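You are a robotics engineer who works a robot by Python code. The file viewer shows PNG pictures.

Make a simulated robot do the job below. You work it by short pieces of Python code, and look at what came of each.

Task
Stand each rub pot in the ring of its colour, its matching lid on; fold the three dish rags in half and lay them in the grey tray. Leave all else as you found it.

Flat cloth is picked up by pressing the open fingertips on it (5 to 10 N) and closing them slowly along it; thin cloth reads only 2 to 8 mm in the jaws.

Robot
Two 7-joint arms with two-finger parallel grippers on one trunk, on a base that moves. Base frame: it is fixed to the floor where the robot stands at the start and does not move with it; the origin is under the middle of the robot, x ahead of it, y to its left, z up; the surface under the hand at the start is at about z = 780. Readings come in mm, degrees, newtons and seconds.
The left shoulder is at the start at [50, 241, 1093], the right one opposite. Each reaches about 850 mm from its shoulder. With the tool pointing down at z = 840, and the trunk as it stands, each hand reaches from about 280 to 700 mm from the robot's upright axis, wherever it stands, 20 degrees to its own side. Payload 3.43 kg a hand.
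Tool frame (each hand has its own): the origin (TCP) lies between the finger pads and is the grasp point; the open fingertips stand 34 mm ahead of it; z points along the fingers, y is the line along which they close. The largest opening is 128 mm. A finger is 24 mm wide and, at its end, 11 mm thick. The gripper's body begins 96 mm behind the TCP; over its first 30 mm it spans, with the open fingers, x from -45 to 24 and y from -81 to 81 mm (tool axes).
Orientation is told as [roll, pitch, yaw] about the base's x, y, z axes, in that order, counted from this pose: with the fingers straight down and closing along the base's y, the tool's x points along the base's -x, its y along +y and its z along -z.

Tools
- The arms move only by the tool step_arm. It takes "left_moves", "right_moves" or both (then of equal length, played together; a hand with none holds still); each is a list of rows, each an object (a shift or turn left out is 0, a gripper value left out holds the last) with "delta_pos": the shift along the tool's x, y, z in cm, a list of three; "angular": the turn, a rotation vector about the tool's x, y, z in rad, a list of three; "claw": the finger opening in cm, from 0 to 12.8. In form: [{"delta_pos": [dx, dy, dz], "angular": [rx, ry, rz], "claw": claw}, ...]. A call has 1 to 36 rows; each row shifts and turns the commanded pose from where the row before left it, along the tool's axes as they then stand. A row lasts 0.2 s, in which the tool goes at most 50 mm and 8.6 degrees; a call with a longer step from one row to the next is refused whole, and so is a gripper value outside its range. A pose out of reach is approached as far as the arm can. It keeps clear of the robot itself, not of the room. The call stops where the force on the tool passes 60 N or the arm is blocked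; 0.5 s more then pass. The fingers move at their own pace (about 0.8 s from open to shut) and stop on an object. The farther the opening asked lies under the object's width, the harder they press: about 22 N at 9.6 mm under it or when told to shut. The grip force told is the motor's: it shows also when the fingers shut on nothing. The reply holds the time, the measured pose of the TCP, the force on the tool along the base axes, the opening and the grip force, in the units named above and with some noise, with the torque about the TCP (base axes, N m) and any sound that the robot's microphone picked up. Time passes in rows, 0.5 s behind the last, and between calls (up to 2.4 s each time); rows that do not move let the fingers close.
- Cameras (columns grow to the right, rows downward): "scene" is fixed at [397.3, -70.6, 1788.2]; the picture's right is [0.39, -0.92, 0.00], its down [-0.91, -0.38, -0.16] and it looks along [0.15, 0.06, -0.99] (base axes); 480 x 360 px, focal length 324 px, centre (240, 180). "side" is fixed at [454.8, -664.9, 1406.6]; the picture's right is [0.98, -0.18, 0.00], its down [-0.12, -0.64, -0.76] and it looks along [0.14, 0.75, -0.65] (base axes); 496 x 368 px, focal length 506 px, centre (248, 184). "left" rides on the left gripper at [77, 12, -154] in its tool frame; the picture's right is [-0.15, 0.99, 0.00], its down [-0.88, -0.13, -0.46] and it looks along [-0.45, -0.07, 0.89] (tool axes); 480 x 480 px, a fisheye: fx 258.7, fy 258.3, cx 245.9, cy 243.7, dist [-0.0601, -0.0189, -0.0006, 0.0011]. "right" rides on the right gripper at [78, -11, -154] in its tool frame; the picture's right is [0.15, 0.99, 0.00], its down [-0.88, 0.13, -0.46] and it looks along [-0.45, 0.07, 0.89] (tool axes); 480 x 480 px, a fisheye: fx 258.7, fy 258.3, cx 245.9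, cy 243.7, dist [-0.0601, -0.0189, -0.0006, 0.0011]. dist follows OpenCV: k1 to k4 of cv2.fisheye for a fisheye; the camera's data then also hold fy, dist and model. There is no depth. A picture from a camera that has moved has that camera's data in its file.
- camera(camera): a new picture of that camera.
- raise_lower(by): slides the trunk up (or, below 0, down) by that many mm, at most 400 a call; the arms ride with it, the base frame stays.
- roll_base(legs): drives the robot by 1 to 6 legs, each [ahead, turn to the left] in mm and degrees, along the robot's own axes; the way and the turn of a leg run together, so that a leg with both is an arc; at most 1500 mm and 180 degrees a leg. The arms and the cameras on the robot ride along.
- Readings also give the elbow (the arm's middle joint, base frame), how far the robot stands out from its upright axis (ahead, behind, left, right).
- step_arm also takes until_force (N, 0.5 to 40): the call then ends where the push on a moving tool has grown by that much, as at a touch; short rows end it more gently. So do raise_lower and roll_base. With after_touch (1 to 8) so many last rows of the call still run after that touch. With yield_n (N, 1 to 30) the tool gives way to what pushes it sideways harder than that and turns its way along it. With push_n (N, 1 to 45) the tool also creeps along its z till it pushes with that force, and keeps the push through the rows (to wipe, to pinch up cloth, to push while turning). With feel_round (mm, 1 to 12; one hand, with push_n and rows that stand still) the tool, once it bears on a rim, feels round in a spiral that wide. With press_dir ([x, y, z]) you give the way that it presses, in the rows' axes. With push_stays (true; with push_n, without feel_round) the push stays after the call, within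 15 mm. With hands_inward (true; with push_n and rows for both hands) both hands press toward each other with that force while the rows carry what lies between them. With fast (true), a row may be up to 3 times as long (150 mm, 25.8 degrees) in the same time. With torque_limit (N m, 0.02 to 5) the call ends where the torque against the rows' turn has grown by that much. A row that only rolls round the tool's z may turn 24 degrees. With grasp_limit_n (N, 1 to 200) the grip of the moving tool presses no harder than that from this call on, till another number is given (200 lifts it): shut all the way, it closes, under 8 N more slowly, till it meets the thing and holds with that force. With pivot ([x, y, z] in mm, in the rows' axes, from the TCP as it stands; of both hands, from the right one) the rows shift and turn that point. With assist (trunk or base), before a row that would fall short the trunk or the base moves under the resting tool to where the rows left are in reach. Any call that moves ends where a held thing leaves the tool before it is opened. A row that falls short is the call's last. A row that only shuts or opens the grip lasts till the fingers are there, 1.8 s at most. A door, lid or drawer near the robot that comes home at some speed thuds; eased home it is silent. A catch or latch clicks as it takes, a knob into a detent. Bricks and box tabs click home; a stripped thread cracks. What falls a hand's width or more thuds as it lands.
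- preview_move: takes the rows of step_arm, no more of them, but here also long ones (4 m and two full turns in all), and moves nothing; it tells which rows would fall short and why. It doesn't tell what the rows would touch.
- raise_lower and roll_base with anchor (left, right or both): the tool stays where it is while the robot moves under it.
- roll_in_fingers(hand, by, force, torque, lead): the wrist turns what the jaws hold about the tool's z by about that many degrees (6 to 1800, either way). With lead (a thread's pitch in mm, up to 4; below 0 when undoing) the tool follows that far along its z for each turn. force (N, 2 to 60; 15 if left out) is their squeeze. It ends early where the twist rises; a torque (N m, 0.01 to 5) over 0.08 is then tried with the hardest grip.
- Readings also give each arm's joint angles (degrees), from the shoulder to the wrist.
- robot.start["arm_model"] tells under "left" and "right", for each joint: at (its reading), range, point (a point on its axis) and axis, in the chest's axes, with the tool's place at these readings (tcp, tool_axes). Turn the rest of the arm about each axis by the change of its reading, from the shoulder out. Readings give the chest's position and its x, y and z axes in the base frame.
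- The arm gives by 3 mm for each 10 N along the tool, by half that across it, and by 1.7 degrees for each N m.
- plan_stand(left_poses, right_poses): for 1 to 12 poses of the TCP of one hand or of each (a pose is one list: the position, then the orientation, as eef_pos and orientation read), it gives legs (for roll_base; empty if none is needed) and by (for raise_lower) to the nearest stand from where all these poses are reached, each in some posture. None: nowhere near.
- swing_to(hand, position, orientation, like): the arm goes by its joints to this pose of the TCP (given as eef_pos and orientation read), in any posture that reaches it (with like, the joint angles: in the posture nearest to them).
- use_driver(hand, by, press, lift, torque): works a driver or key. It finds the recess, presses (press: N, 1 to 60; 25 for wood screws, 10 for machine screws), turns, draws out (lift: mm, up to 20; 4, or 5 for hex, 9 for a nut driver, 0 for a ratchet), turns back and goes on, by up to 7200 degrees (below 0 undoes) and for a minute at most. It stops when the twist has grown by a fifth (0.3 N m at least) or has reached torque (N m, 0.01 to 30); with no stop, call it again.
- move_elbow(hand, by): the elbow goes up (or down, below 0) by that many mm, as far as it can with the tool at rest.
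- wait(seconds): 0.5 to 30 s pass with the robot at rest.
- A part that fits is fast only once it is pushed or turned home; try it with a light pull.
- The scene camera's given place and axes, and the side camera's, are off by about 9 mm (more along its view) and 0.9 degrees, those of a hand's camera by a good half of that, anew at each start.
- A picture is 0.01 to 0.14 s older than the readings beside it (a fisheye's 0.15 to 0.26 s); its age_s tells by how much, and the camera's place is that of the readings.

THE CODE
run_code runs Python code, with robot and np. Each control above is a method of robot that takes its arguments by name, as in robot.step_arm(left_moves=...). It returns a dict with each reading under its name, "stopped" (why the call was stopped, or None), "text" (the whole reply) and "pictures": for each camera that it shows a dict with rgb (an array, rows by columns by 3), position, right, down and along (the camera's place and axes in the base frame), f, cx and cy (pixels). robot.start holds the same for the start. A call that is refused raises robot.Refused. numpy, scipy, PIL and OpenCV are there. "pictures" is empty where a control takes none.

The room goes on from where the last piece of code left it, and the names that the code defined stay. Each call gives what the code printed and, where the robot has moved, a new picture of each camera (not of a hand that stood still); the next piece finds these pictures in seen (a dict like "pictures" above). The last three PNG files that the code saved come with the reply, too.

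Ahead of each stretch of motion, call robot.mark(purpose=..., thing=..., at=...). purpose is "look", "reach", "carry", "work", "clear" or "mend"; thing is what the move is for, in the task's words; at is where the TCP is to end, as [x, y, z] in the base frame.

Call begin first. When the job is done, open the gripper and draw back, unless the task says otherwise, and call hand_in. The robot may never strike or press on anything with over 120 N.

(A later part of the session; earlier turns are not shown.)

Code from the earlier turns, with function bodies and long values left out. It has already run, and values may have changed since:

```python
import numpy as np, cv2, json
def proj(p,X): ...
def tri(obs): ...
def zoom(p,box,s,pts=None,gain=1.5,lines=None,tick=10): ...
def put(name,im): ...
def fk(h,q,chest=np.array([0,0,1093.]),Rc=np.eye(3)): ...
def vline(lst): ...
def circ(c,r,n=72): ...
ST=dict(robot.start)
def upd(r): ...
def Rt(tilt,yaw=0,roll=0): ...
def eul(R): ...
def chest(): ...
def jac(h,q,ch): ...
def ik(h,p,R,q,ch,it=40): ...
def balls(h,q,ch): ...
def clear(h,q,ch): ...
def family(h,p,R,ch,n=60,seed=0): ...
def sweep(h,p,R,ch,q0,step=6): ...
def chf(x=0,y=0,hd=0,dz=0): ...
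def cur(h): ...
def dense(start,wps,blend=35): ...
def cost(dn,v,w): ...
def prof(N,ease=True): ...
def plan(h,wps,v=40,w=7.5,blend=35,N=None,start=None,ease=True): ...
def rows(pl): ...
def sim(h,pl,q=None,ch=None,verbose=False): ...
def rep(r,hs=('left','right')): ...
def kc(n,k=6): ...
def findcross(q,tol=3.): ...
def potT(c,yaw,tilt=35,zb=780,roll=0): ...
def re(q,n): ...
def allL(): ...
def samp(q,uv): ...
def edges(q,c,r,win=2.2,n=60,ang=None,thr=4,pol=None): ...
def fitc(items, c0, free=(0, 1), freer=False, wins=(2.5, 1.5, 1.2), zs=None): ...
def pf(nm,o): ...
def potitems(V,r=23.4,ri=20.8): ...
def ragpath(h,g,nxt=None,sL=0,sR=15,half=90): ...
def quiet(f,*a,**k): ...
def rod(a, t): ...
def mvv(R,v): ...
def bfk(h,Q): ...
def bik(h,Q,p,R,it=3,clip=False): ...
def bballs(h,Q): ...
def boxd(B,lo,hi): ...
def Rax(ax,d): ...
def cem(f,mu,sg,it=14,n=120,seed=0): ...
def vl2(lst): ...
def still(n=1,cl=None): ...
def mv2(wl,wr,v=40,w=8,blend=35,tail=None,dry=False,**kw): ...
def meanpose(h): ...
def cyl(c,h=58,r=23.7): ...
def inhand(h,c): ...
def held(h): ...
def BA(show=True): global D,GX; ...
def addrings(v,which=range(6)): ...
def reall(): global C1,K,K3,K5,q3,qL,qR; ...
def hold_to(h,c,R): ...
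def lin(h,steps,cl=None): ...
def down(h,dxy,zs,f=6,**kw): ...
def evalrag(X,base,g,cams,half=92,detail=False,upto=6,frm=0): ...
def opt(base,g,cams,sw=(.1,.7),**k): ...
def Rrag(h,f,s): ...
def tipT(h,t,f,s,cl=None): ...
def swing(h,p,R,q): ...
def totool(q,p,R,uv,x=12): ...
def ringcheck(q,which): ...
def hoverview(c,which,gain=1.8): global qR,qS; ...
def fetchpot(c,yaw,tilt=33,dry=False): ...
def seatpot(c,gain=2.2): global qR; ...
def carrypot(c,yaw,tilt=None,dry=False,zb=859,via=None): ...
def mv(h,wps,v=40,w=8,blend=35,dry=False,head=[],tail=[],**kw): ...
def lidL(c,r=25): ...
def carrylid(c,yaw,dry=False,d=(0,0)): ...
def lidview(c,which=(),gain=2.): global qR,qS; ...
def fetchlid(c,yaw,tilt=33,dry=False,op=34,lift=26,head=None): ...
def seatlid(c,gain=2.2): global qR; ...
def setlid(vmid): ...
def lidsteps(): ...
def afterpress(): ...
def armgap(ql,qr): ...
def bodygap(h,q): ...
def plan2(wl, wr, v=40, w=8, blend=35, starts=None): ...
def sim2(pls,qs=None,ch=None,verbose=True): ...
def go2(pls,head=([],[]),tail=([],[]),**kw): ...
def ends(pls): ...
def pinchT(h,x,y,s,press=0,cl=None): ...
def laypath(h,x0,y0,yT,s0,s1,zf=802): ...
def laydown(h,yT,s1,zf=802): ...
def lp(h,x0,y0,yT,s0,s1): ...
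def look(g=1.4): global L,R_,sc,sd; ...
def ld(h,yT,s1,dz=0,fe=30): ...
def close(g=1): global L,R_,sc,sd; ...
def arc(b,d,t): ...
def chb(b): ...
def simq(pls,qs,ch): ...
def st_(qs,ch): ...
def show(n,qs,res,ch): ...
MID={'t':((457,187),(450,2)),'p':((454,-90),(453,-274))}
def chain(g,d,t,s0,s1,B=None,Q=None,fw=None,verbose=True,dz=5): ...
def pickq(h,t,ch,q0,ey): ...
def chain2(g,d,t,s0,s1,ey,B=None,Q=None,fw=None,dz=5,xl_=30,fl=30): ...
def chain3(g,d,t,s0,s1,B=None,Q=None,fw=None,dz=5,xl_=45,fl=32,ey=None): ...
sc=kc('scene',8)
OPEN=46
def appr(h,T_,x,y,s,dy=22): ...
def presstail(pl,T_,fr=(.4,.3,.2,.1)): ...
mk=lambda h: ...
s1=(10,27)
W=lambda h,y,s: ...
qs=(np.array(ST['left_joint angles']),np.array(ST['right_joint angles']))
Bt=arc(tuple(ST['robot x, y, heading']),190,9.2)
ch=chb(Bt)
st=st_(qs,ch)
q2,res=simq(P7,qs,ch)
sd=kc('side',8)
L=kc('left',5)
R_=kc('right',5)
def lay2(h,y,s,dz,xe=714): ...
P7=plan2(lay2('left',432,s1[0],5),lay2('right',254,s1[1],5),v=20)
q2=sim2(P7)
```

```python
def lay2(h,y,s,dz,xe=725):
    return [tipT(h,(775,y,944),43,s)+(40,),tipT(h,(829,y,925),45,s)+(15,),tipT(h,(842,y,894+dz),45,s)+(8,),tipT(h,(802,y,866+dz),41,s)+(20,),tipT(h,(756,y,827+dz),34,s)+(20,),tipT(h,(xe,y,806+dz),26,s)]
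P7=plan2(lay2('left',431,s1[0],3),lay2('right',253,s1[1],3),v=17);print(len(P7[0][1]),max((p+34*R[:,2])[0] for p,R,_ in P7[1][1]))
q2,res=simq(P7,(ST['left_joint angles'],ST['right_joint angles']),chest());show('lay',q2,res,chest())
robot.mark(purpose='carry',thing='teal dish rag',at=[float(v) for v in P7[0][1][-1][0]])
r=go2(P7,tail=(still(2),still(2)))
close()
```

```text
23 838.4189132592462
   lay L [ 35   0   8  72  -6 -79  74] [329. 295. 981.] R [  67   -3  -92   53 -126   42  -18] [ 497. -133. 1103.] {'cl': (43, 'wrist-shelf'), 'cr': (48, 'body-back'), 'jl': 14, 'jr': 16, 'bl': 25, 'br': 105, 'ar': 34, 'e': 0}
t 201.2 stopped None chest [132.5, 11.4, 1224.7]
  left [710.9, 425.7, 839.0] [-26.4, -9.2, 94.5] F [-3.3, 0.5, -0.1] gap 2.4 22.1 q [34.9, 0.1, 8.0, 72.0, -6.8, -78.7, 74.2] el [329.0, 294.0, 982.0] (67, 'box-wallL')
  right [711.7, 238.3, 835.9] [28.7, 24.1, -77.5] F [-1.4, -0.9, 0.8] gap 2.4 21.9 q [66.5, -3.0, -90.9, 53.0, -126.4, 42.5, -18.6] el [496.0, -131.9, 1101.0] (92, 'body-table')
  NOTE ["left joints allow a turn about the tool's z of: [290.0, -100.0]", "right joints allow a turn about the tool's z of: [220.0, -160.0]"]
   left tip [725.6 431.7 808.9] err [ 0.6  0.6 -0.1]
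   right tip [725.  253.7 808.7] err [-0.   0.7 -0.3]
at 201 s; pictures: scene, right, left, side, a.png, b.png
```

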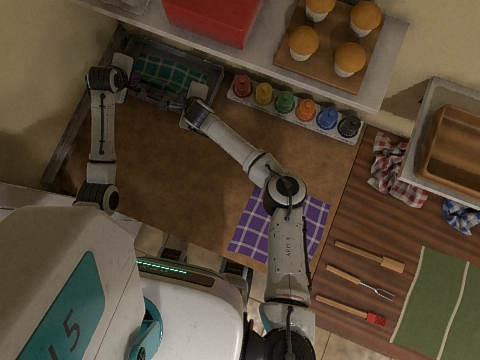

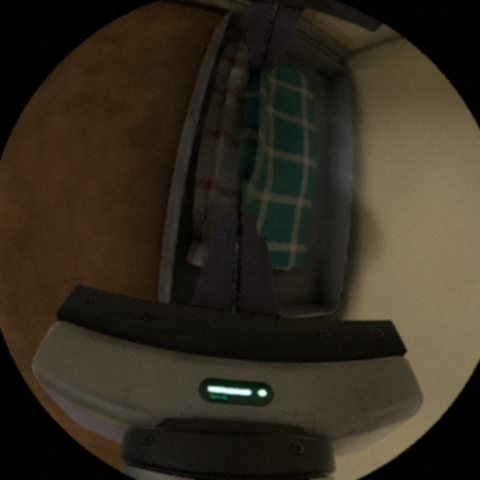

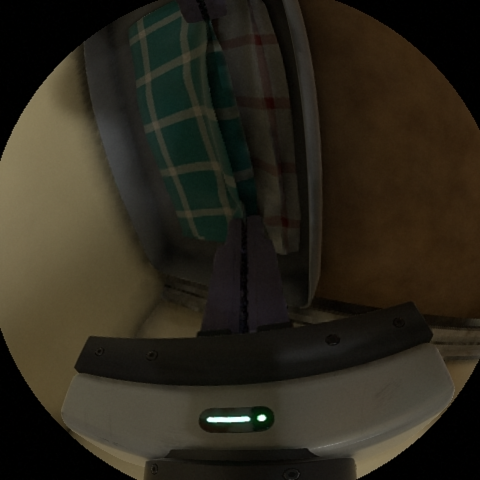

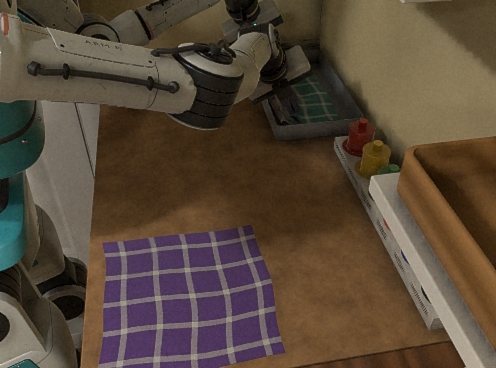

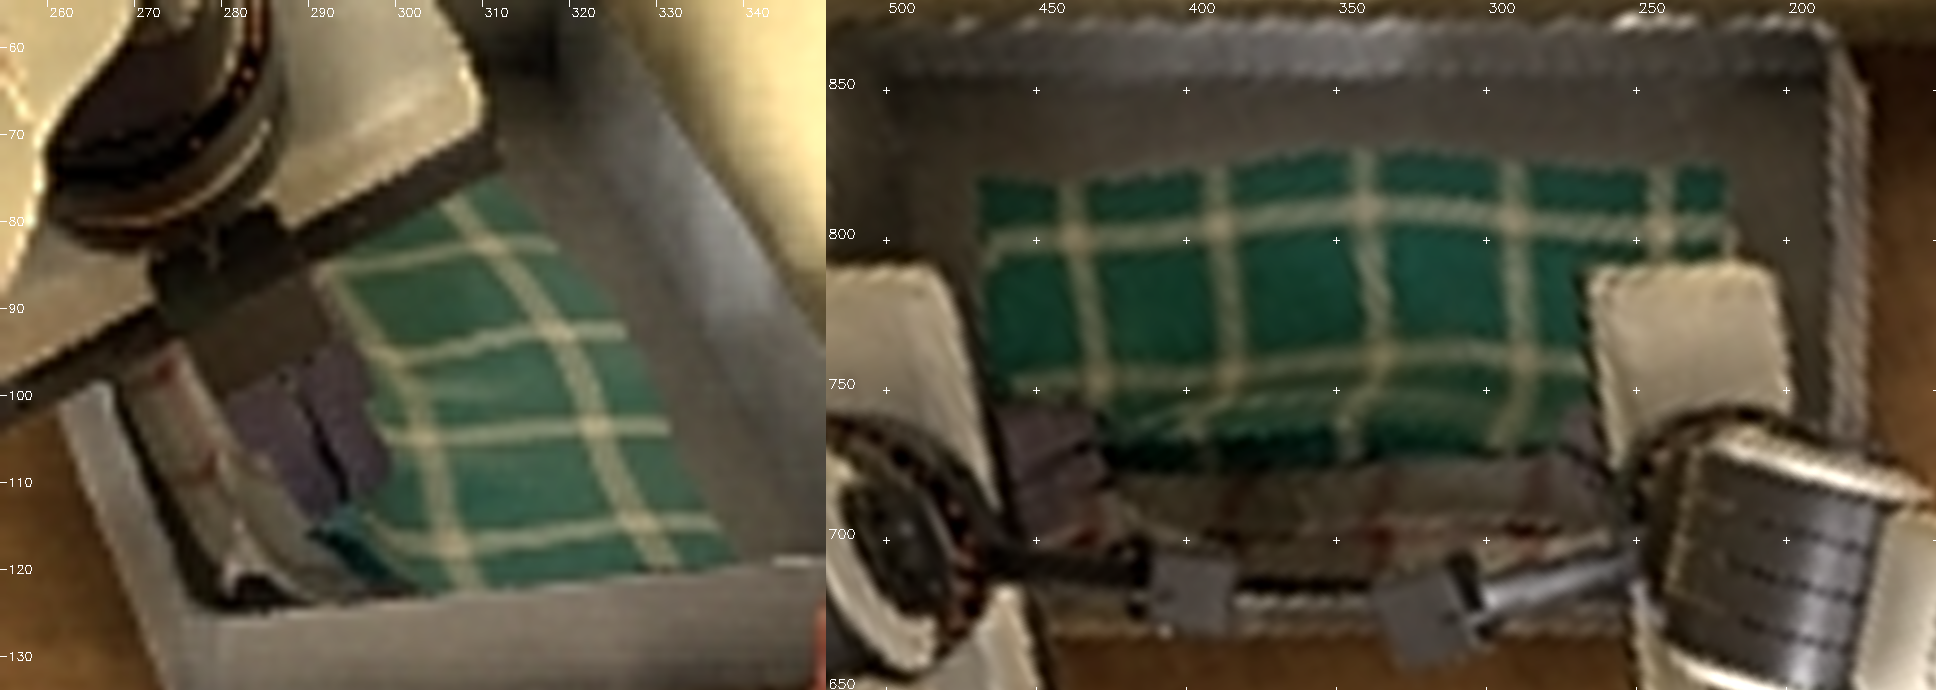

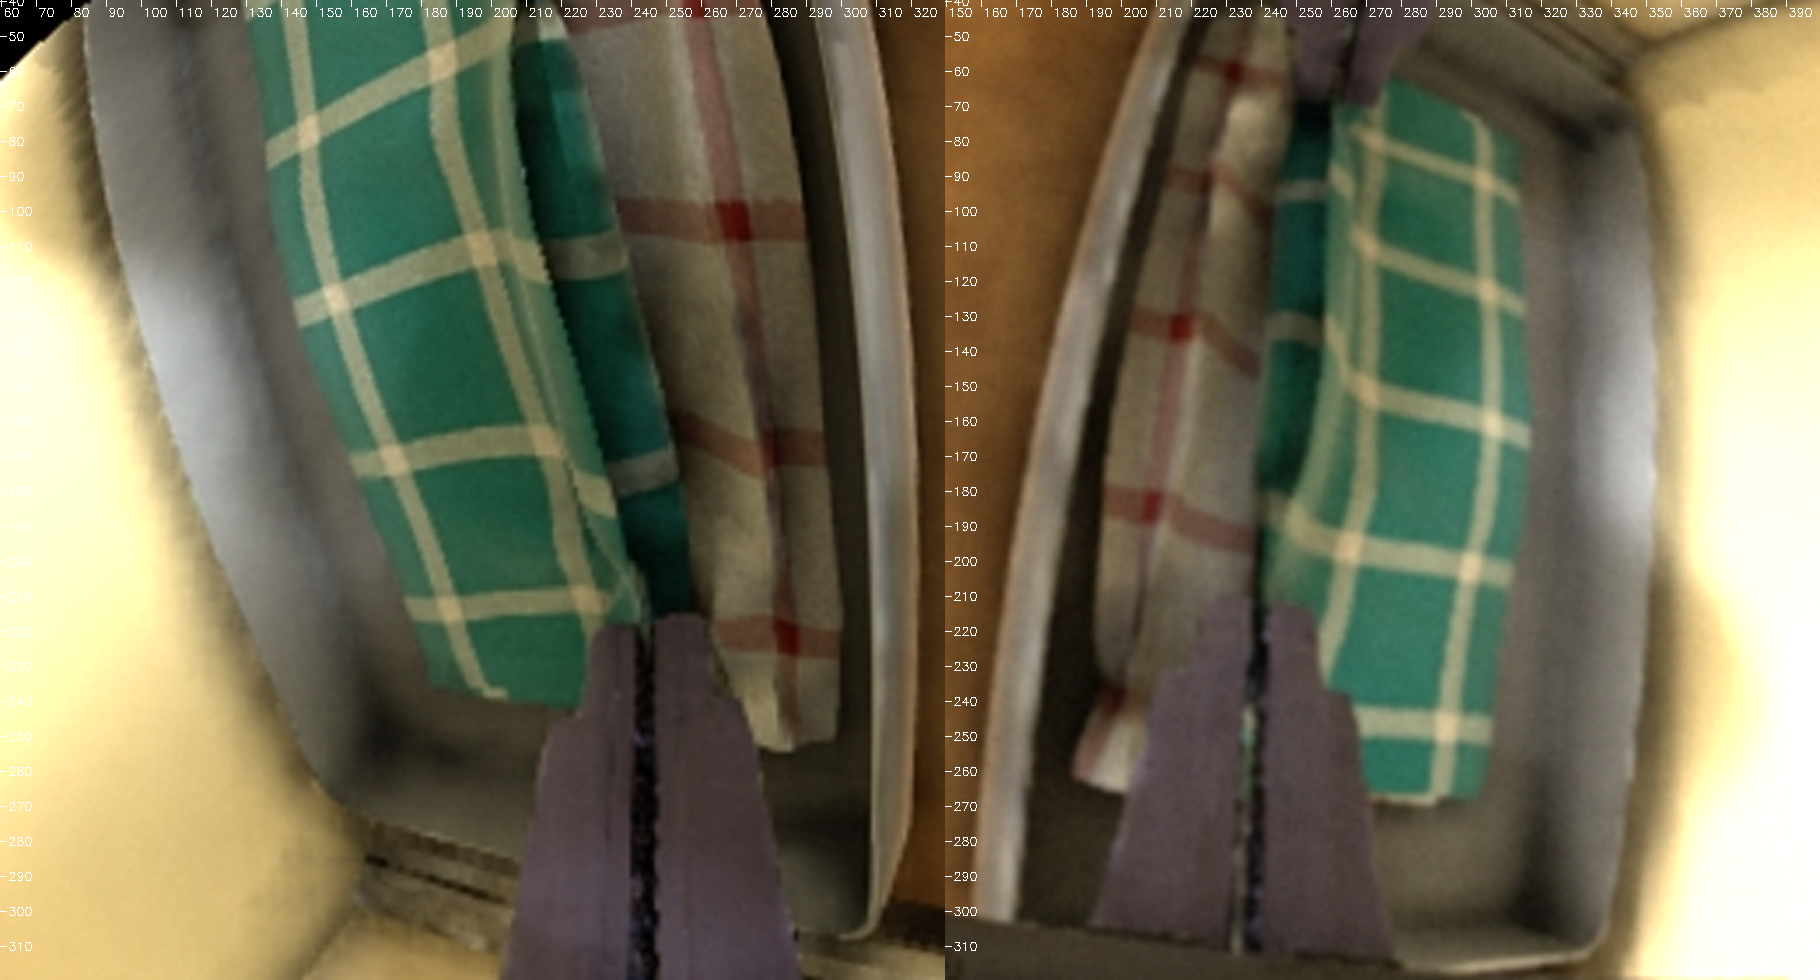

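```python
P4=plan2([tipT('left',(709,429,834),25,s1[0])+(15,),tipT('left',(680,415,878),24,s1[0])],[tipT('right',(709,250,834),25,s1[1])+(15,),tipT('right',(680,233,878),24,s1[1])],v=22,w=4)
robot.mark(purpose='clear',thing='teal dish rag',at=[float(v) for v in P4[0][1][-1][0]])
r=go2(P4,head=(still(1,22)+still(1),still(1,22)+still(1)),tail=(still(2),still(2)))
close()
B0=tuple(ST['robot x, y, heading']);Q0=(np.array(ST['left_joint angles']),np.array(ST['right_joint angles']))
```

```text
t 204.0 stopped None chest [132.5, 11.4, 1224.7]
  left [666.1, 409.3, 908.8] [-24.4, -8.9, 94.1] F [-2.1, 0.2, -0.2] gap 22.4 0.0 q [32.8, -1.3, 7.5, 90.6, -7.9, -97.0, 72.6] el [322.0, 285.0, 975.0] (82, 'box-wallL')
  right [668.2, 216.7, 905.7] [26.5, 24.7, -78.2] F [-1.6, -1.6, -0.6] gap 22.4 0.0 q [71.9, 6.9, -88.8, 77.2, -127.6, 54.9, -7.8] el [517.0, -183.0, 1129.0] (89, 'wrist-shelf')
  NOTE ["left joints allow a turn about the tool's z of: [300.0, -70.0]", "right joints allow a turn about the tool's z of: [210.0, -190.0]"]
   left tip [679.8 415.1 878.2] err [-0.3  0.2  0.2]
   right tip [680.5 232.2 878.1] err [ 0.5 -0.9  0. ]
at 204 s; pictures: scene, right, left, side, a.png, b.png
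```

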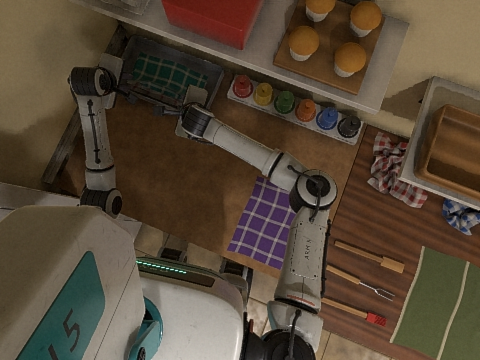

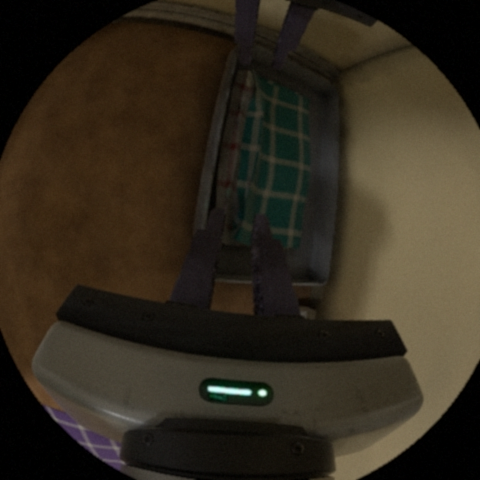

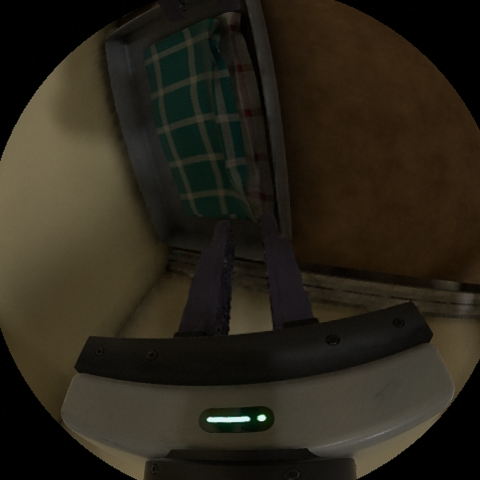

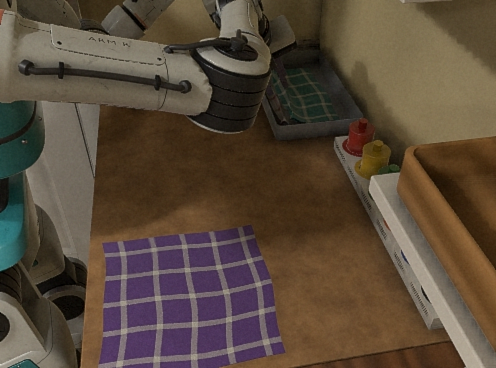

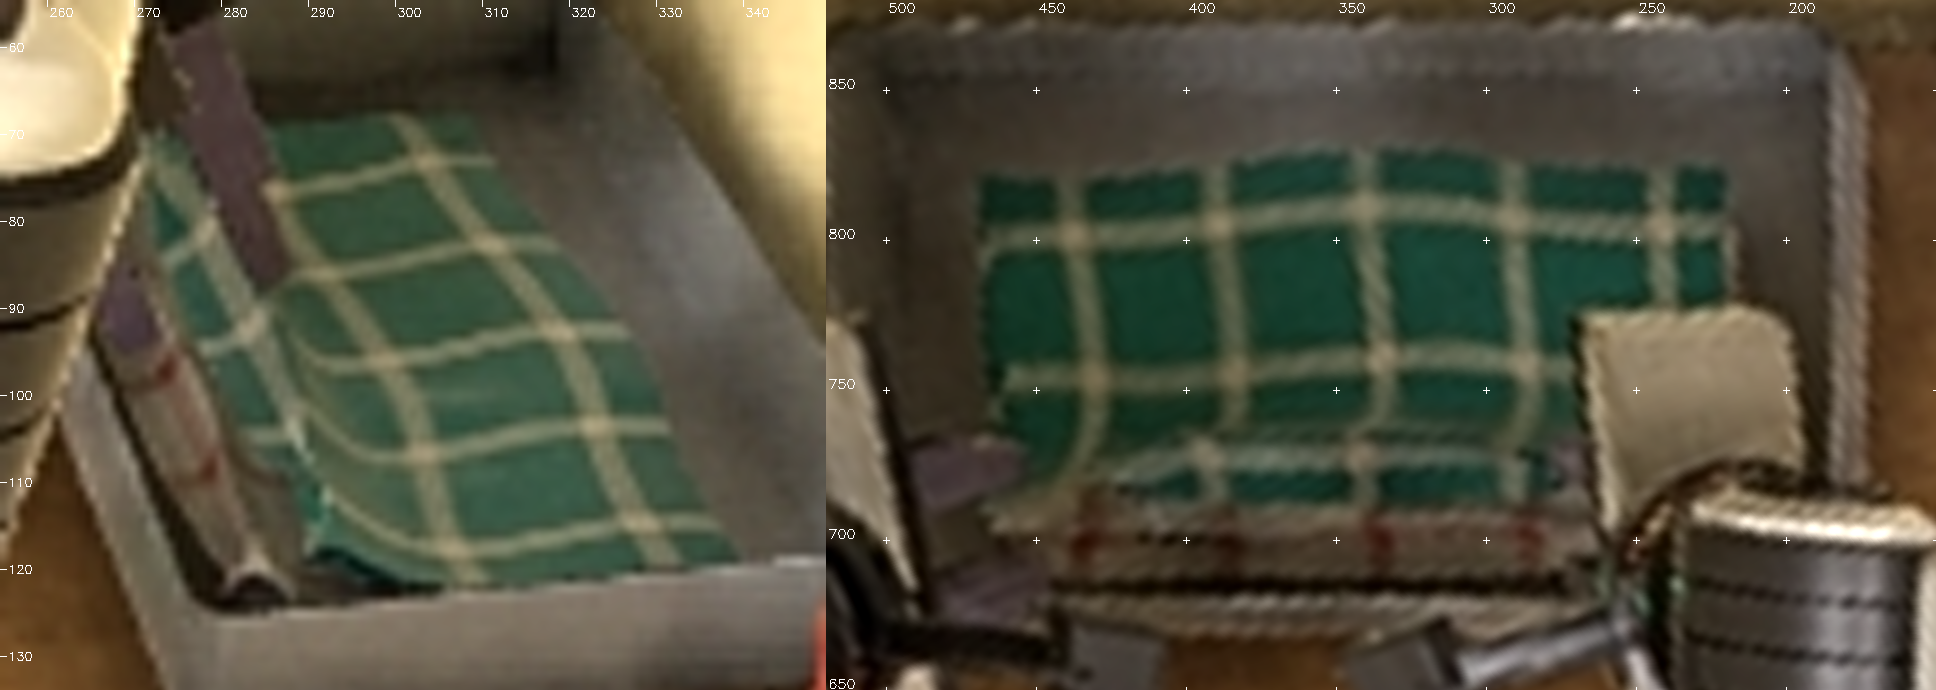

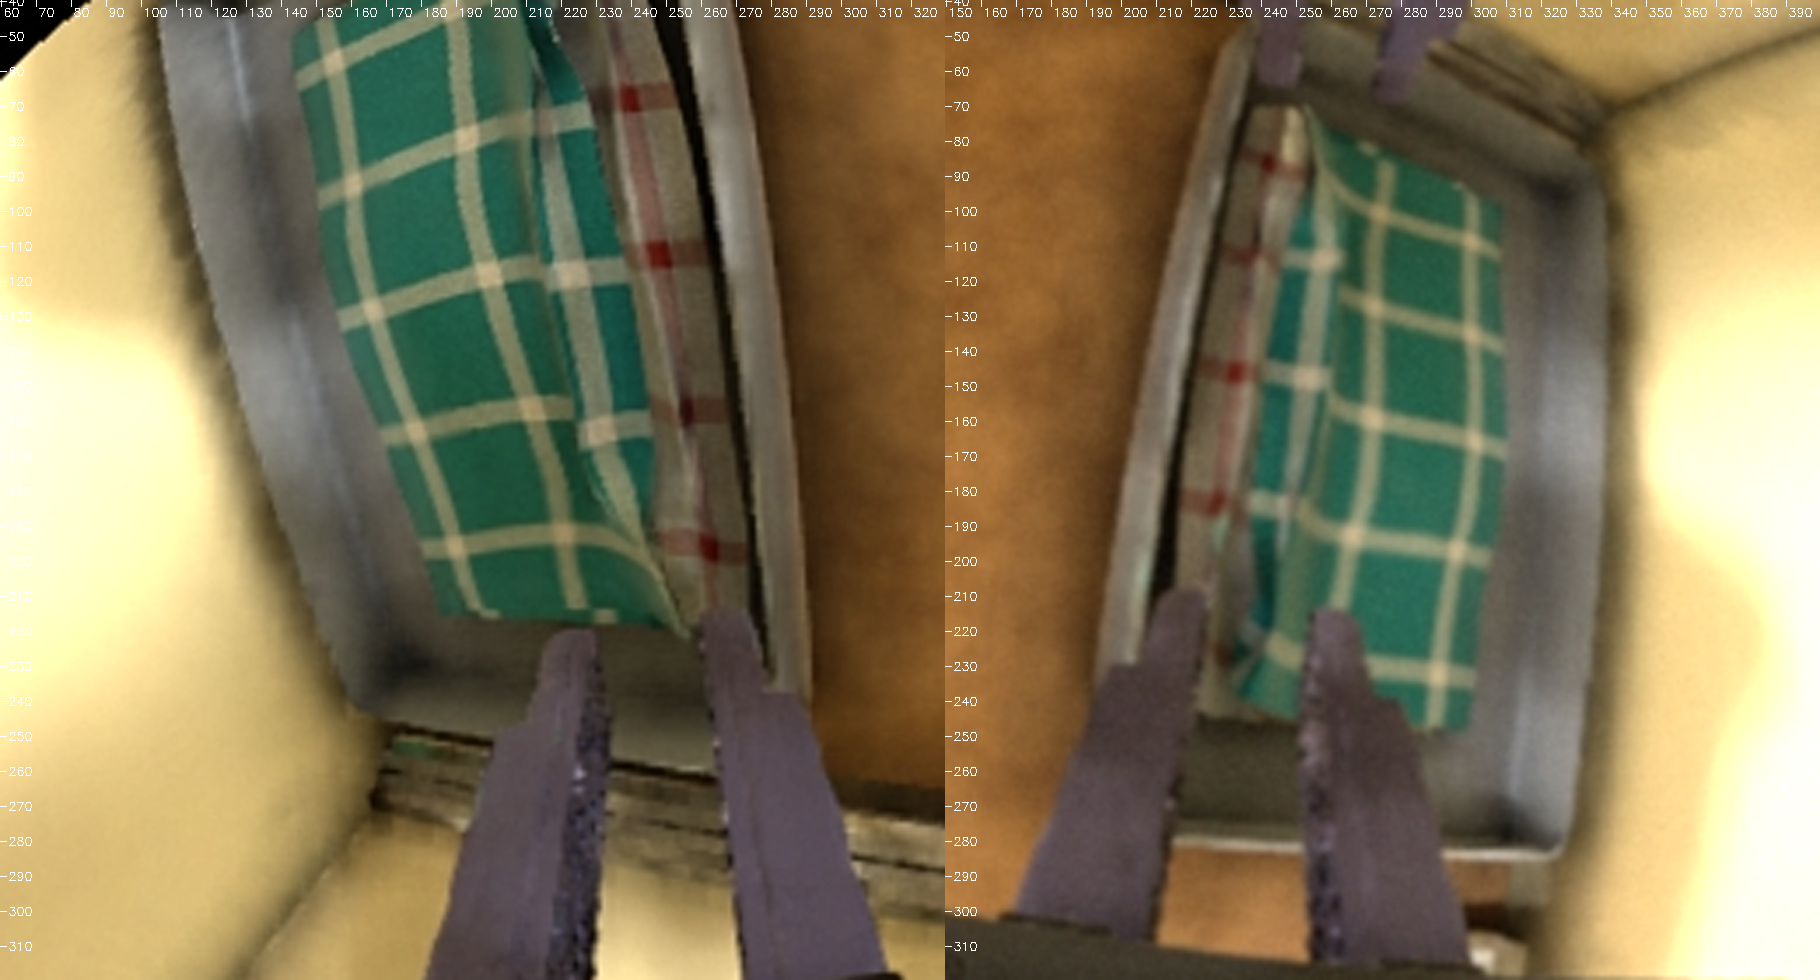

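```python
MID['p']=((454,-90),(452.5,-272))
for d,t,s0 in((160,-30,(-8,12)),(190,-30,(-8,12)),(190,-38,(-5,15)),(220,-30,(-8,12)),(220,-38,(-5,15)),(170,-45,(0,18))):
    print(d,t,s0);chain3('p',d,t,s0,(8,27),xl_=70)
```

```text
160 -30 (-8, 12)
   pinch L [  25  -23   -2   83  -13 -106  117] [195.  74. 974.] R [ 72  22 -91  60 -89  72 -74] [ 173. -404. 1134.] {'cl': (117, 'wrist-shelf'), 'cr': (119, 'wrist-shelfR'), 'jl': 0, 'jr': 32, 'bl': -37, 'br': 138, 'ar': 30, 'e': 0}
        ey [ 187.  119. -251.]
   lift  L [  21  -18  -16  109  -23 -102  115] [189.  99. 957.] R [  79   35  -88   92 -110   53  -53] [ 131. -459. 1174.] {'cl': (133, 'body-table'), 'cr': (115, 'body-shelfR'), 'jl': 0, 'jr': 45, 'bl': -46, 'br': 175, 'ar': 34, 'e': 0}
   stand [-22.  26. -20.] [136.  12.  10.] tips [array([652., 209., 925.]), array([740.,  54., 925.])]
   lay   L [ 30   8   1  78   5 -77  79] [303. 329. 967.] R [  63   -1  -88   60 -139   45  -13] [ 495. -143. 1086.] {'cl': (39, 'elbow-frame'), 'cr': (11, 'wrist-shelf'), 'jl': 6, 'jr': 19, 'bl': -26, 'br': 104, 'ar': 29, 'e': 0}
190 -30 (-8, 12)
   pinch L [  30  -23    2   76  -14 -103  116] [189.  70. 988.] R [ 72  15 -89  46 -88  73 -81] [ 166. -370. 1132.] {'cl': (126, 'body-table'), 'cr': (119, 'wrist-shelfR'), 'jl': 0, 'jr': 31, 'bl': -19, 'br': 138, 'ar': 30, 'e': 0}
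        ey [ 212.  121. -236.]
   lift  L [ 25 -19 -12 104 -23 -99 113] [176.  93. 968.] R [  79   31  -87   83 -107   53  -58] [ 120. -440. 1173.] {'cl': (133, 'body-table'), 'cr': (115, 'body-shelfR'), 'jl': 0, 'jr': 41, 'bl': -30, 'br': 161, 'ar': 34, 'e': 0}
   stand [-52.  29. -20.] [136.  12.  10.] tips [array([679., 222., 925.]), array([767.,  67., 925.])]
   lay   L [ 30   6   3  78   4 -77  78] [304. 323. 967.] R [  64   -1  -89   60 -138   45  -12] [ 496. -143. 1088.] {'cl': (43, 'wrist-shelf'), 'cr': (1, 'wrist-shelf'), 'jl': 6, 'jr': 19, 'bl': -15, 'br': 104, 'ar': 29, 'e': 0}
190 -38 (-5, 15)
   pinch L [  29  -23    9   82  -21 -106  114] [190.  54. 982.] R [  73  -10  -86    8  -84   77 -104] [ 171. -268. 1137.] {'cl': (126, 'body-table'), 'cr': (120, 'wrist-shelfR'), 'jl': 0, 'jr': 6, 'bl': -23, 'br': 100, 'ar': 27, 'e': 2}
        ey [ 204.  123. -242.]
   lift  L [  23  -19   -7  108  -30 -102  112] [180.  79. 963.] R [ 78  20 -85  71 -98  52 -72] [ 101. -407. 1165.] {'cl': (133, 'body-table'), 'cr': (111, 'body-shelfR'), 'jl': 0, 'jr': 24, 'bl': -35, 'br': 121, 'ar': 34, 'e': 0}
   stand [-49.  42. -28.] [136.  13.  10.] tips [array([650., 284., 925.]), array([758., 143., 925.])]
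   lay   L [ 30   4   5  78   2 -77  76] [307. 314. 966.] R [  65   -1  -91   60 -137   44  -11] [ 498. -143. 1092.] {'cl': (43, 'wrist-shelf'), 'cr': (2, 'wrist-shelf'), 'jl': 6, 'jr': 19, 'bl': -19, 'br': 106, 'ar': 26, 'e': 0}
220 -30 (-8, 12)
   pinch L [  36  -23    7   68  -16 -100  114] [ 183.   66. 1006.] R [ 73   4 -87  24 -87  75 -92] [ 163. -313. 1134.] {'cl': (126, 'body-table'), 'cr': (119, 'wrist-shelfR'), 'jl': 0, 'jr': 22, 'bl': -2, 'br': 128, 'ar': 30, 'e': 0}
        ey [ 236.  123. -219.]
   lift  L [ 29 -19  -7  97 -22 -96 111] [163.  88. 979.] R [  79   26  -87   74 -103   52  -64] [ 109. -419. 1173.] {'cl': (133, 'body-table'), 'cr': (115, 'body-shelfR'), 'jl': 0, 'jr': 32, 'bl': -13, 'br': 141, 'ar': 34, 'e': 0}
   stand [-81.  31. -20.] [136.  12.  10.] tips [array([706., 234., 925.]), array([794.,  80., 925.])]
   lay   L [ 30   5   4  78   2 -77  77] [306. 317. 966.] R [  65   -1  -91   60 -137   44  -11] [ 498. -143. 1092.] {'cl': (44, 'wrist-shelf'), 'cr': (-1, 'wrist-shelf'), 'jl': 5, 'jr': 19, 'bl': -2, 'br': 106, 'ar': 29, 'e': 0}
220 -38 (-5, 15)
   pinch L [  34  -22   13   75  -21 -103  114] [185.  53. 997.] R [  73  -12  -85    4  -85   78 -105] [ 145. -253. 1140.] {'cl': (126, 'body-table'), 'cr': (126, 'box-table'), 'jl': 1, 'jr': 2, 'bl': -5, 'br': 97, 'ar': 27, 'e': 37}
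        ey [ 229.  129. -228.]
   lift  L [ 28 -19  -2 102 -29 -99 110] [167.  73. 974.] R [ 116  -23  -76    2  -74   97 -172] [ 138. -184. 1348.] {'cl': (133, 'body-table'), 'cr': (132, 'body-table'), 'jl': 0, 'jr': 0, 'bl': -18, 'br': 69, 'ar': 32, 'e': 412}
   stand [-78.  46. -28.] [136.  12.  10.] tips [array([676., 298., 925.]), array([ 686.,  225., 1220.])]
   lay   L [ 30   3   7  78   0 -77  74] [309. 307. 966.] R [ 129  -23  -53    2  -51  101 -172] [ 410.  -46. 1408.] {'cl': (43, 'wrist-shelf'), 'cr': (-56, 'wrist-shelf'), 'jl': 4, 'jr': 0, 'bl': -10, 'br': 68, 'ar': 110, 'e': 972}
170 -45 (0, 18)
   pinch L [  25  -23   10   90  -27 -110  115] [198.  42. 972.] R [  72   -8  -85   19  -85   78 -101] [ 150. -292. 1131.] {'cl': (119, 'wrist-shelf'), 'cr': (122, 'box-table'), 'jl': 0, 'jr': 15, 'bl': -35, 'br': 102, 'ar': 20, 'e': 18}
        ey [ 187.  123. -253.]
   lift  L [  20  -18   -7  114  -38 -107  114] [196.  69. 955.] R [ 111  -23  -79    2  -76   98 -172] [ 168. -212. 1326.] {'cl': (133, 'body-table'), 'cr': (88, 'box-shelfR'), 'jl': 0, 'jr': 0, 'bl': -46, 'br': 73, 'ar': 29, 'e': 329}
   stand [-26.  48. -35.] [136.  12.  10.] tips [array([601., 325., 925.]), array([ 694.,  206., 1168.])]
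   lay   L [ 30   4   6  78   1 -77  75] [308. 311. 966.] R [ 140  -23  -54    2  -51  113 -172] [ 369.  -53. 1447.] {'cl': (43, 'wrist-shelf'), 'cr': (-56, 'wrist-shelf'), 'jl': 6, 'jr': 0, 'bl': -30, 'br': 68, 'ar': 132, 'e': 956}
at 204 s; pictures: none, as the robot has not moved
```

```python
ch=chest()
for s in(-25,-15,-5):
    t=pinchT('left',454,-90,s)
    sw_=sweep('left',t[0],t[1],ch,[40,-9,-75,86,40,-95,162],4)
    print('purple left s',s)
    for o in sw_[:48:4]:
        print('   ',o[0],o[1].round(),o[2],bodygap('left',o[1]),o[3])
for s in(0,10,20):
    t=pinchT('right',452.5,-272,s)
    sw_=sweep('right',t[0],t[1],ch,[52,93,-95,123,-96,42,-55],4)
    print('purple right s',s)
    for o in sw_[:70:7]:
        print('   ',o[0],o[1].round(),o[2],bodygap('right',o[1]),o[3])
```

```text
purple left s -25
    [232. 202. 933.] [ 13. -10. -47.  96.  22. -96. 134.] (102, 'box-table') (-42, 'elbow') 13
    [214. 177. 934.] [  9. -15. -42.  96.  16. -98. 128.] (102, 'box-table') (-62, 'elbow') 8
    [202. 159. 937.] [  6. -18. -39.  96.  12. -99. 124.] (102, 'box-table') (-62, 'elbow') 5
    [266. 242. 942.] [ 21.  -4. -56.  96.  32. -91. 143.] (99, 'upper-handle') (3, 'elbow') 19
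    [288. 262. 952.] [ 27.  -1. -61.  96.  38. -87. 149.] (93, 'upper-handle') (31, 'up3') 22
    [325. 291. 978.] [ 36.   4. -71.  96.  46. -80. 157.] (80, 'elbow-frame') (62, 'up3') 15
    [ 354.  306. 1005.] [ 44.   6. -80.  96.  52. -74. 163.] (72, 'elbow-frame') (85, 'up3') 9
    [ 380.  316. 1037.] [ 53.   6. -88.  96.  58. -67. 168.] (77, 'elbow-frame') (91, 'body+') 4
    [ 401.  318. 1068.] [ 60.   6. -96.  96.  63. -60. 172.] (86, 'upper-frame') (90, 'body+') 0
purple left s -15
    [245. 172. 945.] [  15.  -16.  -50.   91.   13. -102.  136.] (109, 'elbow-table') (-58, 'elbow') 7
    [226. 150. 946.] [  11.  -20.  -46.   91.    6. -104.  130.] (116, 'box-table') (-62, 'elbow') 3
    [215. 135. 949.] [   8.  -23.  -43.   91.    1. -104.  126.] (116, 'box-table') (-62, 'elbow') 0
    [294. 219. 958.] [ 27.  -9. -62.  91.  29. -98. 150.] (113, 'elbow-table') (0, 'up3') 14
    [323. 242. 975.] [ 34.  -5. -69.  91.  37. -93. 157.] (113, 'upper-handle') (28, 'up3') 15
    [ 359.  262. 1005.] [ 44.  -3. -79.  91.  47. -86. 164.] (116, 'box-table') (59, 'up3') 8
    [ 385.  272. 1035.] [ 52.  -2. -87.  91.  55. -80. 170.] (116, 'box-table') (80, 'up3') 2
purple left s -5
    [257. 143. 961.] [  18.  -23.  -53.   83.    5. -108.  138.] (119, 'body-table') (-51, 'elbow') 0
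    [277. 160. 964.] [  22.  -20.  -58.   83.   13. -107.  144.] (119, 'body-table') (-40, 'up3') 3
    [304. 182. 972.] [  29.  -16.  -64.   83.   23. -104.  151.] (119, 'body-table') (-15, 'up3') 7
    [332. 201. 987.] [  36.  -13.  -71.   83.   33. -101.  158.] (119, 'body-table') (12, 'up3') 10
    [ 365.  218. 1014.] [ 45. -11. -80.  83.  44. -95. 165.] (119, 'body-table') (42, 'up3') 7
    [ 389.  227. 1042.] [ 53. -10. -87.  83.  53. -89. 171.] (119, 'body-table') (62, 'up3') 1
purple right s 0
    [ 180. -334.  940.] [ -16.   20.   12.  130. -156.  115.  -75.] (119, 'body-table') (127, 'up3') 0
    [ 192. -404.  979.] [ -19.   35.    5.  130. -144.  107.  -61.] (119, 'body-table') (142, 'cam') 8
    [ 222. -465. 1037.] [ -19.   52.   -3.  130. -134.   95.  -47.] (119, 'body-table') (142, 'cam') 14
    [ 263. -500. 1101.] [ -14.   68.  -16.  130. -127.   83.  -37.] (119, 'body-table') (142, 'cam') 14
    [ 293. -509. 1144.] [   0.   77.  -35.  130. -123.   74.  -31.] (119, 'body-table') (141, 'cam') 14
    [ 309. -510. 1165.] [  18.   80.  -55.  130. -122.   70.  -28.] (119, 'body-table') (142, 'cam') 14
    [ 319. -509. 1178.] [  37.   82.  -75.  130. -121.   67.  -26.] (119, 'body-table') (142, 'cam') 14
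    [ 329. -508. 1190.] [  59.   82.  -99.  130. -121.   64.  -24.] (119, 'body-table') (141, 'cam') 14
    [ 338. -505. 1202.] [  78.   81. -119.  130. -120.   62.  -22.] (119, 'body-table') (141, 'cam') 14
    [ 352. -500. 1219.] [  97.   78. -139.  130. -120.   58.  -20.] (119, 'body-table') (142, 'cam') 8
purple right s 10
    [ 174. -321.  936.] [ -17.   16.   23.  128. -146.  115.  -83.] (119, 'body-table') (116, 'up3') 0
    [ 171. -397.  977.] [ -23.   32.   16.  128. -133.  104.  -70.] (119, 'body-table') (161, 'cam') 11
    [ 189. -463. 1037.] [ -28.   49.   10.  128. -124.   90.  -58.] (119, 'body-table') (161, 'cam') 17
    [ 227. -507. 1112.] [ -32.   67.    4.  128. -116.   73.  -49.] (119, 'body-table') (161, 'cam') 17
    [ 277. -521. 1185.] [ -32.   84.   -5.  128. -112.   57.  -41.] (119, 'body-table') (161, 'cam') 17
    [ 290. -520. 1203.] [ -17.   88.  -22.  128. -111.   53.  -39.] (119, 'body-table') (161, 'cam') 17
    [ 294. -519. 1207.] [  14.   89.  -54.  128. -111.   52.  -38.] (119, 'body-table') (161, 'cam') 17
    [ 295. -519. 1208.] [  22.   89.  -62.  128. -111.   52.  -38.] (119, 'body-table') (161, 'cam') 17
    [ 295. -519. 1209.] [  39.   89.  -79.  128. -110.   52.  -38.] (119, 'body-table') (161, 'cam') 17
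    [ 297. -519. 1210.] [  67.   89. -108.  128. -110.   51.  -38.] (119, 'body-table') (161, 'cam') 17
purple right s 20
    [ 257. -525. 1201.] [ 107.   97. -146.  122.  -96.   47.  -59.] (109, 'box-table') (186, 'cam') 0
    [ 267. -525. 1213.] [  87.   95. -128.  122.  -94.   44.  -58.] (109, 'box-table') (185, 'cam') 19
    [ 273. -524. 1220.] [  67.   94. -109.  122.  -93.   42.  -58.] (109, 'box-table') (186, 'cam') 22
    [ 279. -523. 1226.] [ 44.  94. -87. 122. -93.  40. -58.] (109, 'box-table') (185, 'cam') 22
    [ 284. -522. 1231.] [ 23.  94. -67. 122. -92.  39. -58.] (109, 'box-table') (186, 'cam') 22
    [ 291. -520. 1238.] [  3.  95. -48. 122. -91.  37. -58.] (109, 'box-table') (186, 'cam') 22
    [ 304. -516. 1251.] [-18.  98. -30. 122. -89.  33. -58.] (109, 'box-table') (186, 'cam') 22
    [ 341. -499. 1283.] [-36. 107. -18. 122. -82.  23. -59.] (109, 'box-table') (186, 'cam') 22
    [ 384. -469. 1312.] [-45. 118. -16. 122. -65.  11. -71.] (109, 'box-table') (186, 'cam') 21
    [ 401. -453. 1321.] [-47. 123. -17. 122. -45.   7. -89.] (109, 'box-table') (186, 'cam') 19
at 204 s; pictures: none, as the robot has not moved
```

```python
def ikavoid(h,p,R,q,ch,gap=0,j2=-14):
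    q,e=ik(h,p,R,q,ch)
    if h=='left':
        for _ in range(12):
            if bodygap(h,q)[0]>=gap and q[1]>=j2:break
            n=np.linalg.svd(jac(h,q,ch)[2])[2][-1];n=n*np.sign(-n[2]+n[4])
            q,e=ik(h,p,R,q+n*2,ch)
    return q,e
def sim3(pls,qs,ch,every=1,**k):
    ql,qr=qs
    for i,((p,R,_),(p2,R2,_)) in enumerate(zip(pls[0][1],pls[1][1])):
        ql,e1=ikavoid('left',p,R,ql,ch,**k);qr,e2=ik('right',p2,R2,qr,ch)
        if i%every==0 or i==len(pls[0][1])-1:print((p+34*R[:,2]).round(),'L',ql.round().astype(int),fk('left',ql,*ch)[0][3].round(),clear('left',ql,ch),bodygap('left',ql)[0],'R',qr.round().astype(int),fk('right',qr,*ch)[0][3].round(),clear('right',qr,ch),bodygap('right',qr)[0],armgap(ql,qr)[0],round(e1+e2))
    return ql,qr
s0=(-15,6)
Wl=[tipT('left',(600,150,890),22,-8,OPEN)+(80,),tipT('left',(480,-65,840),8,s0[0])+(30,),pinchT('left',454,-93,s0[0],-7)]
Wr=[tipT('right',(600,-32,890),22,14,OPEN)+(80,),tipT('right',(478,-245,840),8,s0[1])+(30,),pinchT('right',452.5,-271,s0[1],-7)]
P8=plan2(Wl,Wr,v=40,w=7);qs=sim3(P8,Q0,ch,2)
print()
Wl=[tipT('left',(480,-85,850),15,-14)+(35,),tipT('left',(560,-40,945),32,-10)+(50,),tipT('left',(700,130,950),40,-2)+(50,),tipT('left',(740,330,950),42,6)+(50,),tipT('left',(775,431,944),43,8)]
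Wr=[tipT('right',(478,-263,850),15,7)+(35,),tipT('right',(560,-218,945),32,11)+(50,),tipT('right',(700,-48,950),40,18)+(50,),tipT('right',(740,152,950),42,25)+(50,),tipT('right',(775,253,944),43,27)]
P9=plan2(Wl,Wr,v=40,w=7,starts=ends(P8));qs2=sim3(P9,qs,ch,1)
```

```text
[676. 402. 879.] L [ 32  -2   7  92  -8 -98  73] [320. 279. 972.] (85, 'wrist-shelf') 52 R [  72    9  -89   81 -128   56   -7] [ 519. -195. 1130.] (91, 'wrist-shelf') 139 40 0
[656. 336. 881.] L [  28   -8    4  100   -9 -103   75] [307. 246. 963.] (97, 'wrist-shelf') 24 R [  73   19  -90   95 -129   62   -2] [ 520. -250. 1136.] (74, 'elbow-shelfR') 164 39 0
[633. 260. 885.] L [  24  -11   -3  106   -7 -108   82] [290. 222. 955.] (110, 'elbow-table') 0 R [  74   31  -91  109 -129   66    0] [ 509. -311. 1146.] (55, 'elbow-shelfR') 190 41 0
[609. 184. 887.] L [  22   -8  -16  110    2 -110   97] [276. 235. 947.] (103, 'elbow-table') 2 R [  74   43  -92  121 -129   69    1] [ 486. -370. 1158.] (76, 'elbow-shelfR') 170 43 0
[577. 110. 880.] L [  21   -6  -28  111    8 -111  111] [270. 239. 943.] (101, 'elbow-table') 2 R [  74   55  -93  130 -127   70   -2] [ 449. -425. 1170.] (115, 'elbow-shelfR') 145 43 0
[540.  42. 864.] L [  22   -5  -40  110   13 -111  126] [273. 239. 945.] (102, 'elbow-table') 4 R [  72   68  -96  135 -124   67   -8] [ 398. -471. 1183.] (145, 'fore-shelfR') 132 42 0
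[501. -27. 849.] L [  24   -7  -51  105   18 -108  139] [282. 228. 950.] (106, 'elbow-table') 0 R [  71   82  -98  138 -121   64  -18] [ 337. -506. 1200.] (137, 'body-shelfR') 137 41 0
[466. -80. 814.] L [  27   -9  -59   97   26 -102  148] [293. 219. 957.] (113, 'elbow-table') 0 R [  67   88 -102  134 -117   59  -28] [ 303. -517. 1210.] (128, 'wrist-shelfR') 144 39 0
[454. -93. 791.] L [ 28  -9 -62  91  30 -98 151] [299. 218. 961.] (116, 'elbow-table') 2 R [  65   87 -104  130 -114   57  -32] [ 307. -516. 1206.] (123, 'wrist-shelfR') 152 38 0

[458. -92. 800.] L [ 28  -9 -63  93  28 -99 152] [301. 220. 962.] (117, 'elbow-table') 4 R [  66   89 -103  132 -117   57  -31] [ 299. -518. 1210.] (128, 'wrist-shelfR') 148 38 0
[467. -89. 819.] L [  29   -8  -64   98   26 -100  153] [304. 224. 963.] (116, 'upper-handle') 8 R [  66   92 -103  137 -121   56  -28] [ 283. -522. 1218.] (140, 'wrist-shelfR') 140 38 0
[482. -83. 847.] L [  31   -7  -66  103   22 -102  155] [312. 229. 968.] (116, 'upper-handle') 15 R [  68   96 -101  142 -126   56  -26] [ 264. -525. 1226.] (128, 'body-shelfR') 130 38 0
[504. -72. 878.] L [  34   -7  -66  107   19 -103  155] [326. 235. 977.] (117, 'upper-handle') 25 R [  70   98  -99  144 -128   56  -24] [ 257. -526. 1229.] (109, 'body-shelfR') 134 42 9
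[529. -58. 907.] L [  38   -6  -65  109   18 -105  154] [340. 241. 988.] (120, 'upper-handle') 36 R [  73   97  -96  144 -129   56  -22] [ 260. -526. 1228.] (88, 'body-shelfR') 146 48 23
[555. -39. 932.] L [  41   -5  -64  110   17 -106  152] [352. 251. 998.] (120, 'upper-handle') 49 R [  75   94  -94  144 -130   58  -19] [ 276. -523. 1224.] (82, 'body-shelfR') 151 48 23
[582. -12. 945.] L [  43   -2  -62  111   17 -104  150] [ 360.  270. 1006.] (109, 'elbow-frame') 64 R [  77   87  -93  144 -133   59  -15] [ 311. -515. 1216.] (103, 'body-shelfR') 147 38 5
[608.  18. 947.] L [  44    2  -60  110   17 -102  147] [ 362.  291. 1010.] (90, 'elbow-frame') 78 R [  77   79  -92  141 -135   61  -11] [ 351. -500. 1207.] (111, 'box-shelfR') 146 36 0
[633.  48. 947.] L [ 45   6 -58 109  18 -99 145] [ 362.  311. 1014.] (72, 'elbow-frame') 91 R [  77   72  -92  136 -137   62   -9] [ 386. -481. 1198.] (103, 'body-shelf') 152 36 0
[658.  78. 948.] L [ 46   9 -56 108  19 -96 142] [ 362.  329. 1020.] (56, 'elbow-frame') 104 R [  77   65  -91  131 -138   62   -7] [ 415. -460. 1191.] (90, 'body-shelf') 162 36 0
[682. 110. 949.] L [ 47  12 -54 105  20 -93 139] [ 361.  346. 1025.] (41, 'elbow-frame') 115 R [  77   58  -91  126 -140   61   -6] [ 441. -436. 1184.] (80, 'body-shelf') 177 35 0
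[700. 145. 950.] L [ 48  15 -52 104  21 -90 137] [ 357.  365. 1030.] (24, 'elbow-frame') 127 R [  77   52  -91  121 -141   61   -5] [ 463. -409. 1177.] (76, 'body-shelf') 190 35 0
[710. 182. 950.] L [ 48  19 -50 104  22 -88 134] [ 349.  385. 1034.] (4, 'elbow-frame') 139 R [  77   45  -90  116 -142   61   -4] [ 483. -380. 1171.] (74, 'body-shelf') 197 36 0
[718. 221. 950.] L [ 48  23 -49 103  24 -86 132] [ 340.  404. 1038.] (-15, 'elbow-frame') 152 R [  77   39  -90  111 -143   61   -3] [ 499. -349. 1166.] (66, 'elbow-shelfR') 203 36 0
[726. 259. 950.] L [ 47  27 -47 102  25 -84 129] [ 331.  422. 1043.] (-32, 'elbow-frame') 163 R [  76   32  -90  106 -143   61   -2] [ 511. -318. 1161.] (56, 'elbow-shelfR') 196 36 0
[734. 297. 950.] L [ 47  30 -45 100  27 -81 127] [ 323.  437. 1049.] (-42, 'elbow-frame') 173 R [  76   26  -89  100 -144   60   -3] [ 519. -285. 1157.] (58, 'elbow-shelfR') 182 37 0
[743. 335. 949.] L [ 47  33 -44  97  28 -78 123] [ 315.  449. 1055.] (-50, 'elbow-frame') 182 R [  76   20  -89   93 -144   58   -3] [ 524. -251. 1154.] (70, 'wrist-shelf') 167 37 0
[755. 372. 947.] L [ 48  35 -42  93  30 -74 120] [ 311.  459. 1061.] (-54, 'elbow-frame') 189 R [  76   13  -89   84 -144   55   -5] [ 526. -216. 1152.] (63, 'wrist-shelf') 152 38 0
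[766. 404. 946.] L [ 49  37 -41  88  32 -70 116] [ 309.  464. 1067.] (-56, 'elbow-frame') 193 R [  76    7  -89   75 -143   53   -7] [ 524. -183. 1151.] (58, 'wrist-shelf') 139 39 0
[772. 424. 944.] L [ 49  37 -41  85  33 -68 114] [ 309.  467. 1070.] (-56, 'elbow-frame') 195 R [  76    3  -89   69 -142   51   -8] [ 520. -162. 1151.] (55, 'wrist-shelf') 130 39 0
[775. 431. 944.] L [ 50  37 -41  84  34 -67 113] [ 309.  468. 1071.] (-56, 'elbow-frame') 196 R [  76    2  -89   67 -142   50   -9] [ 519. -154. 1151.] (54, 'wrist-shelf') 127 39 0
at 204 s; pictures: none, as the robot has not moved
```

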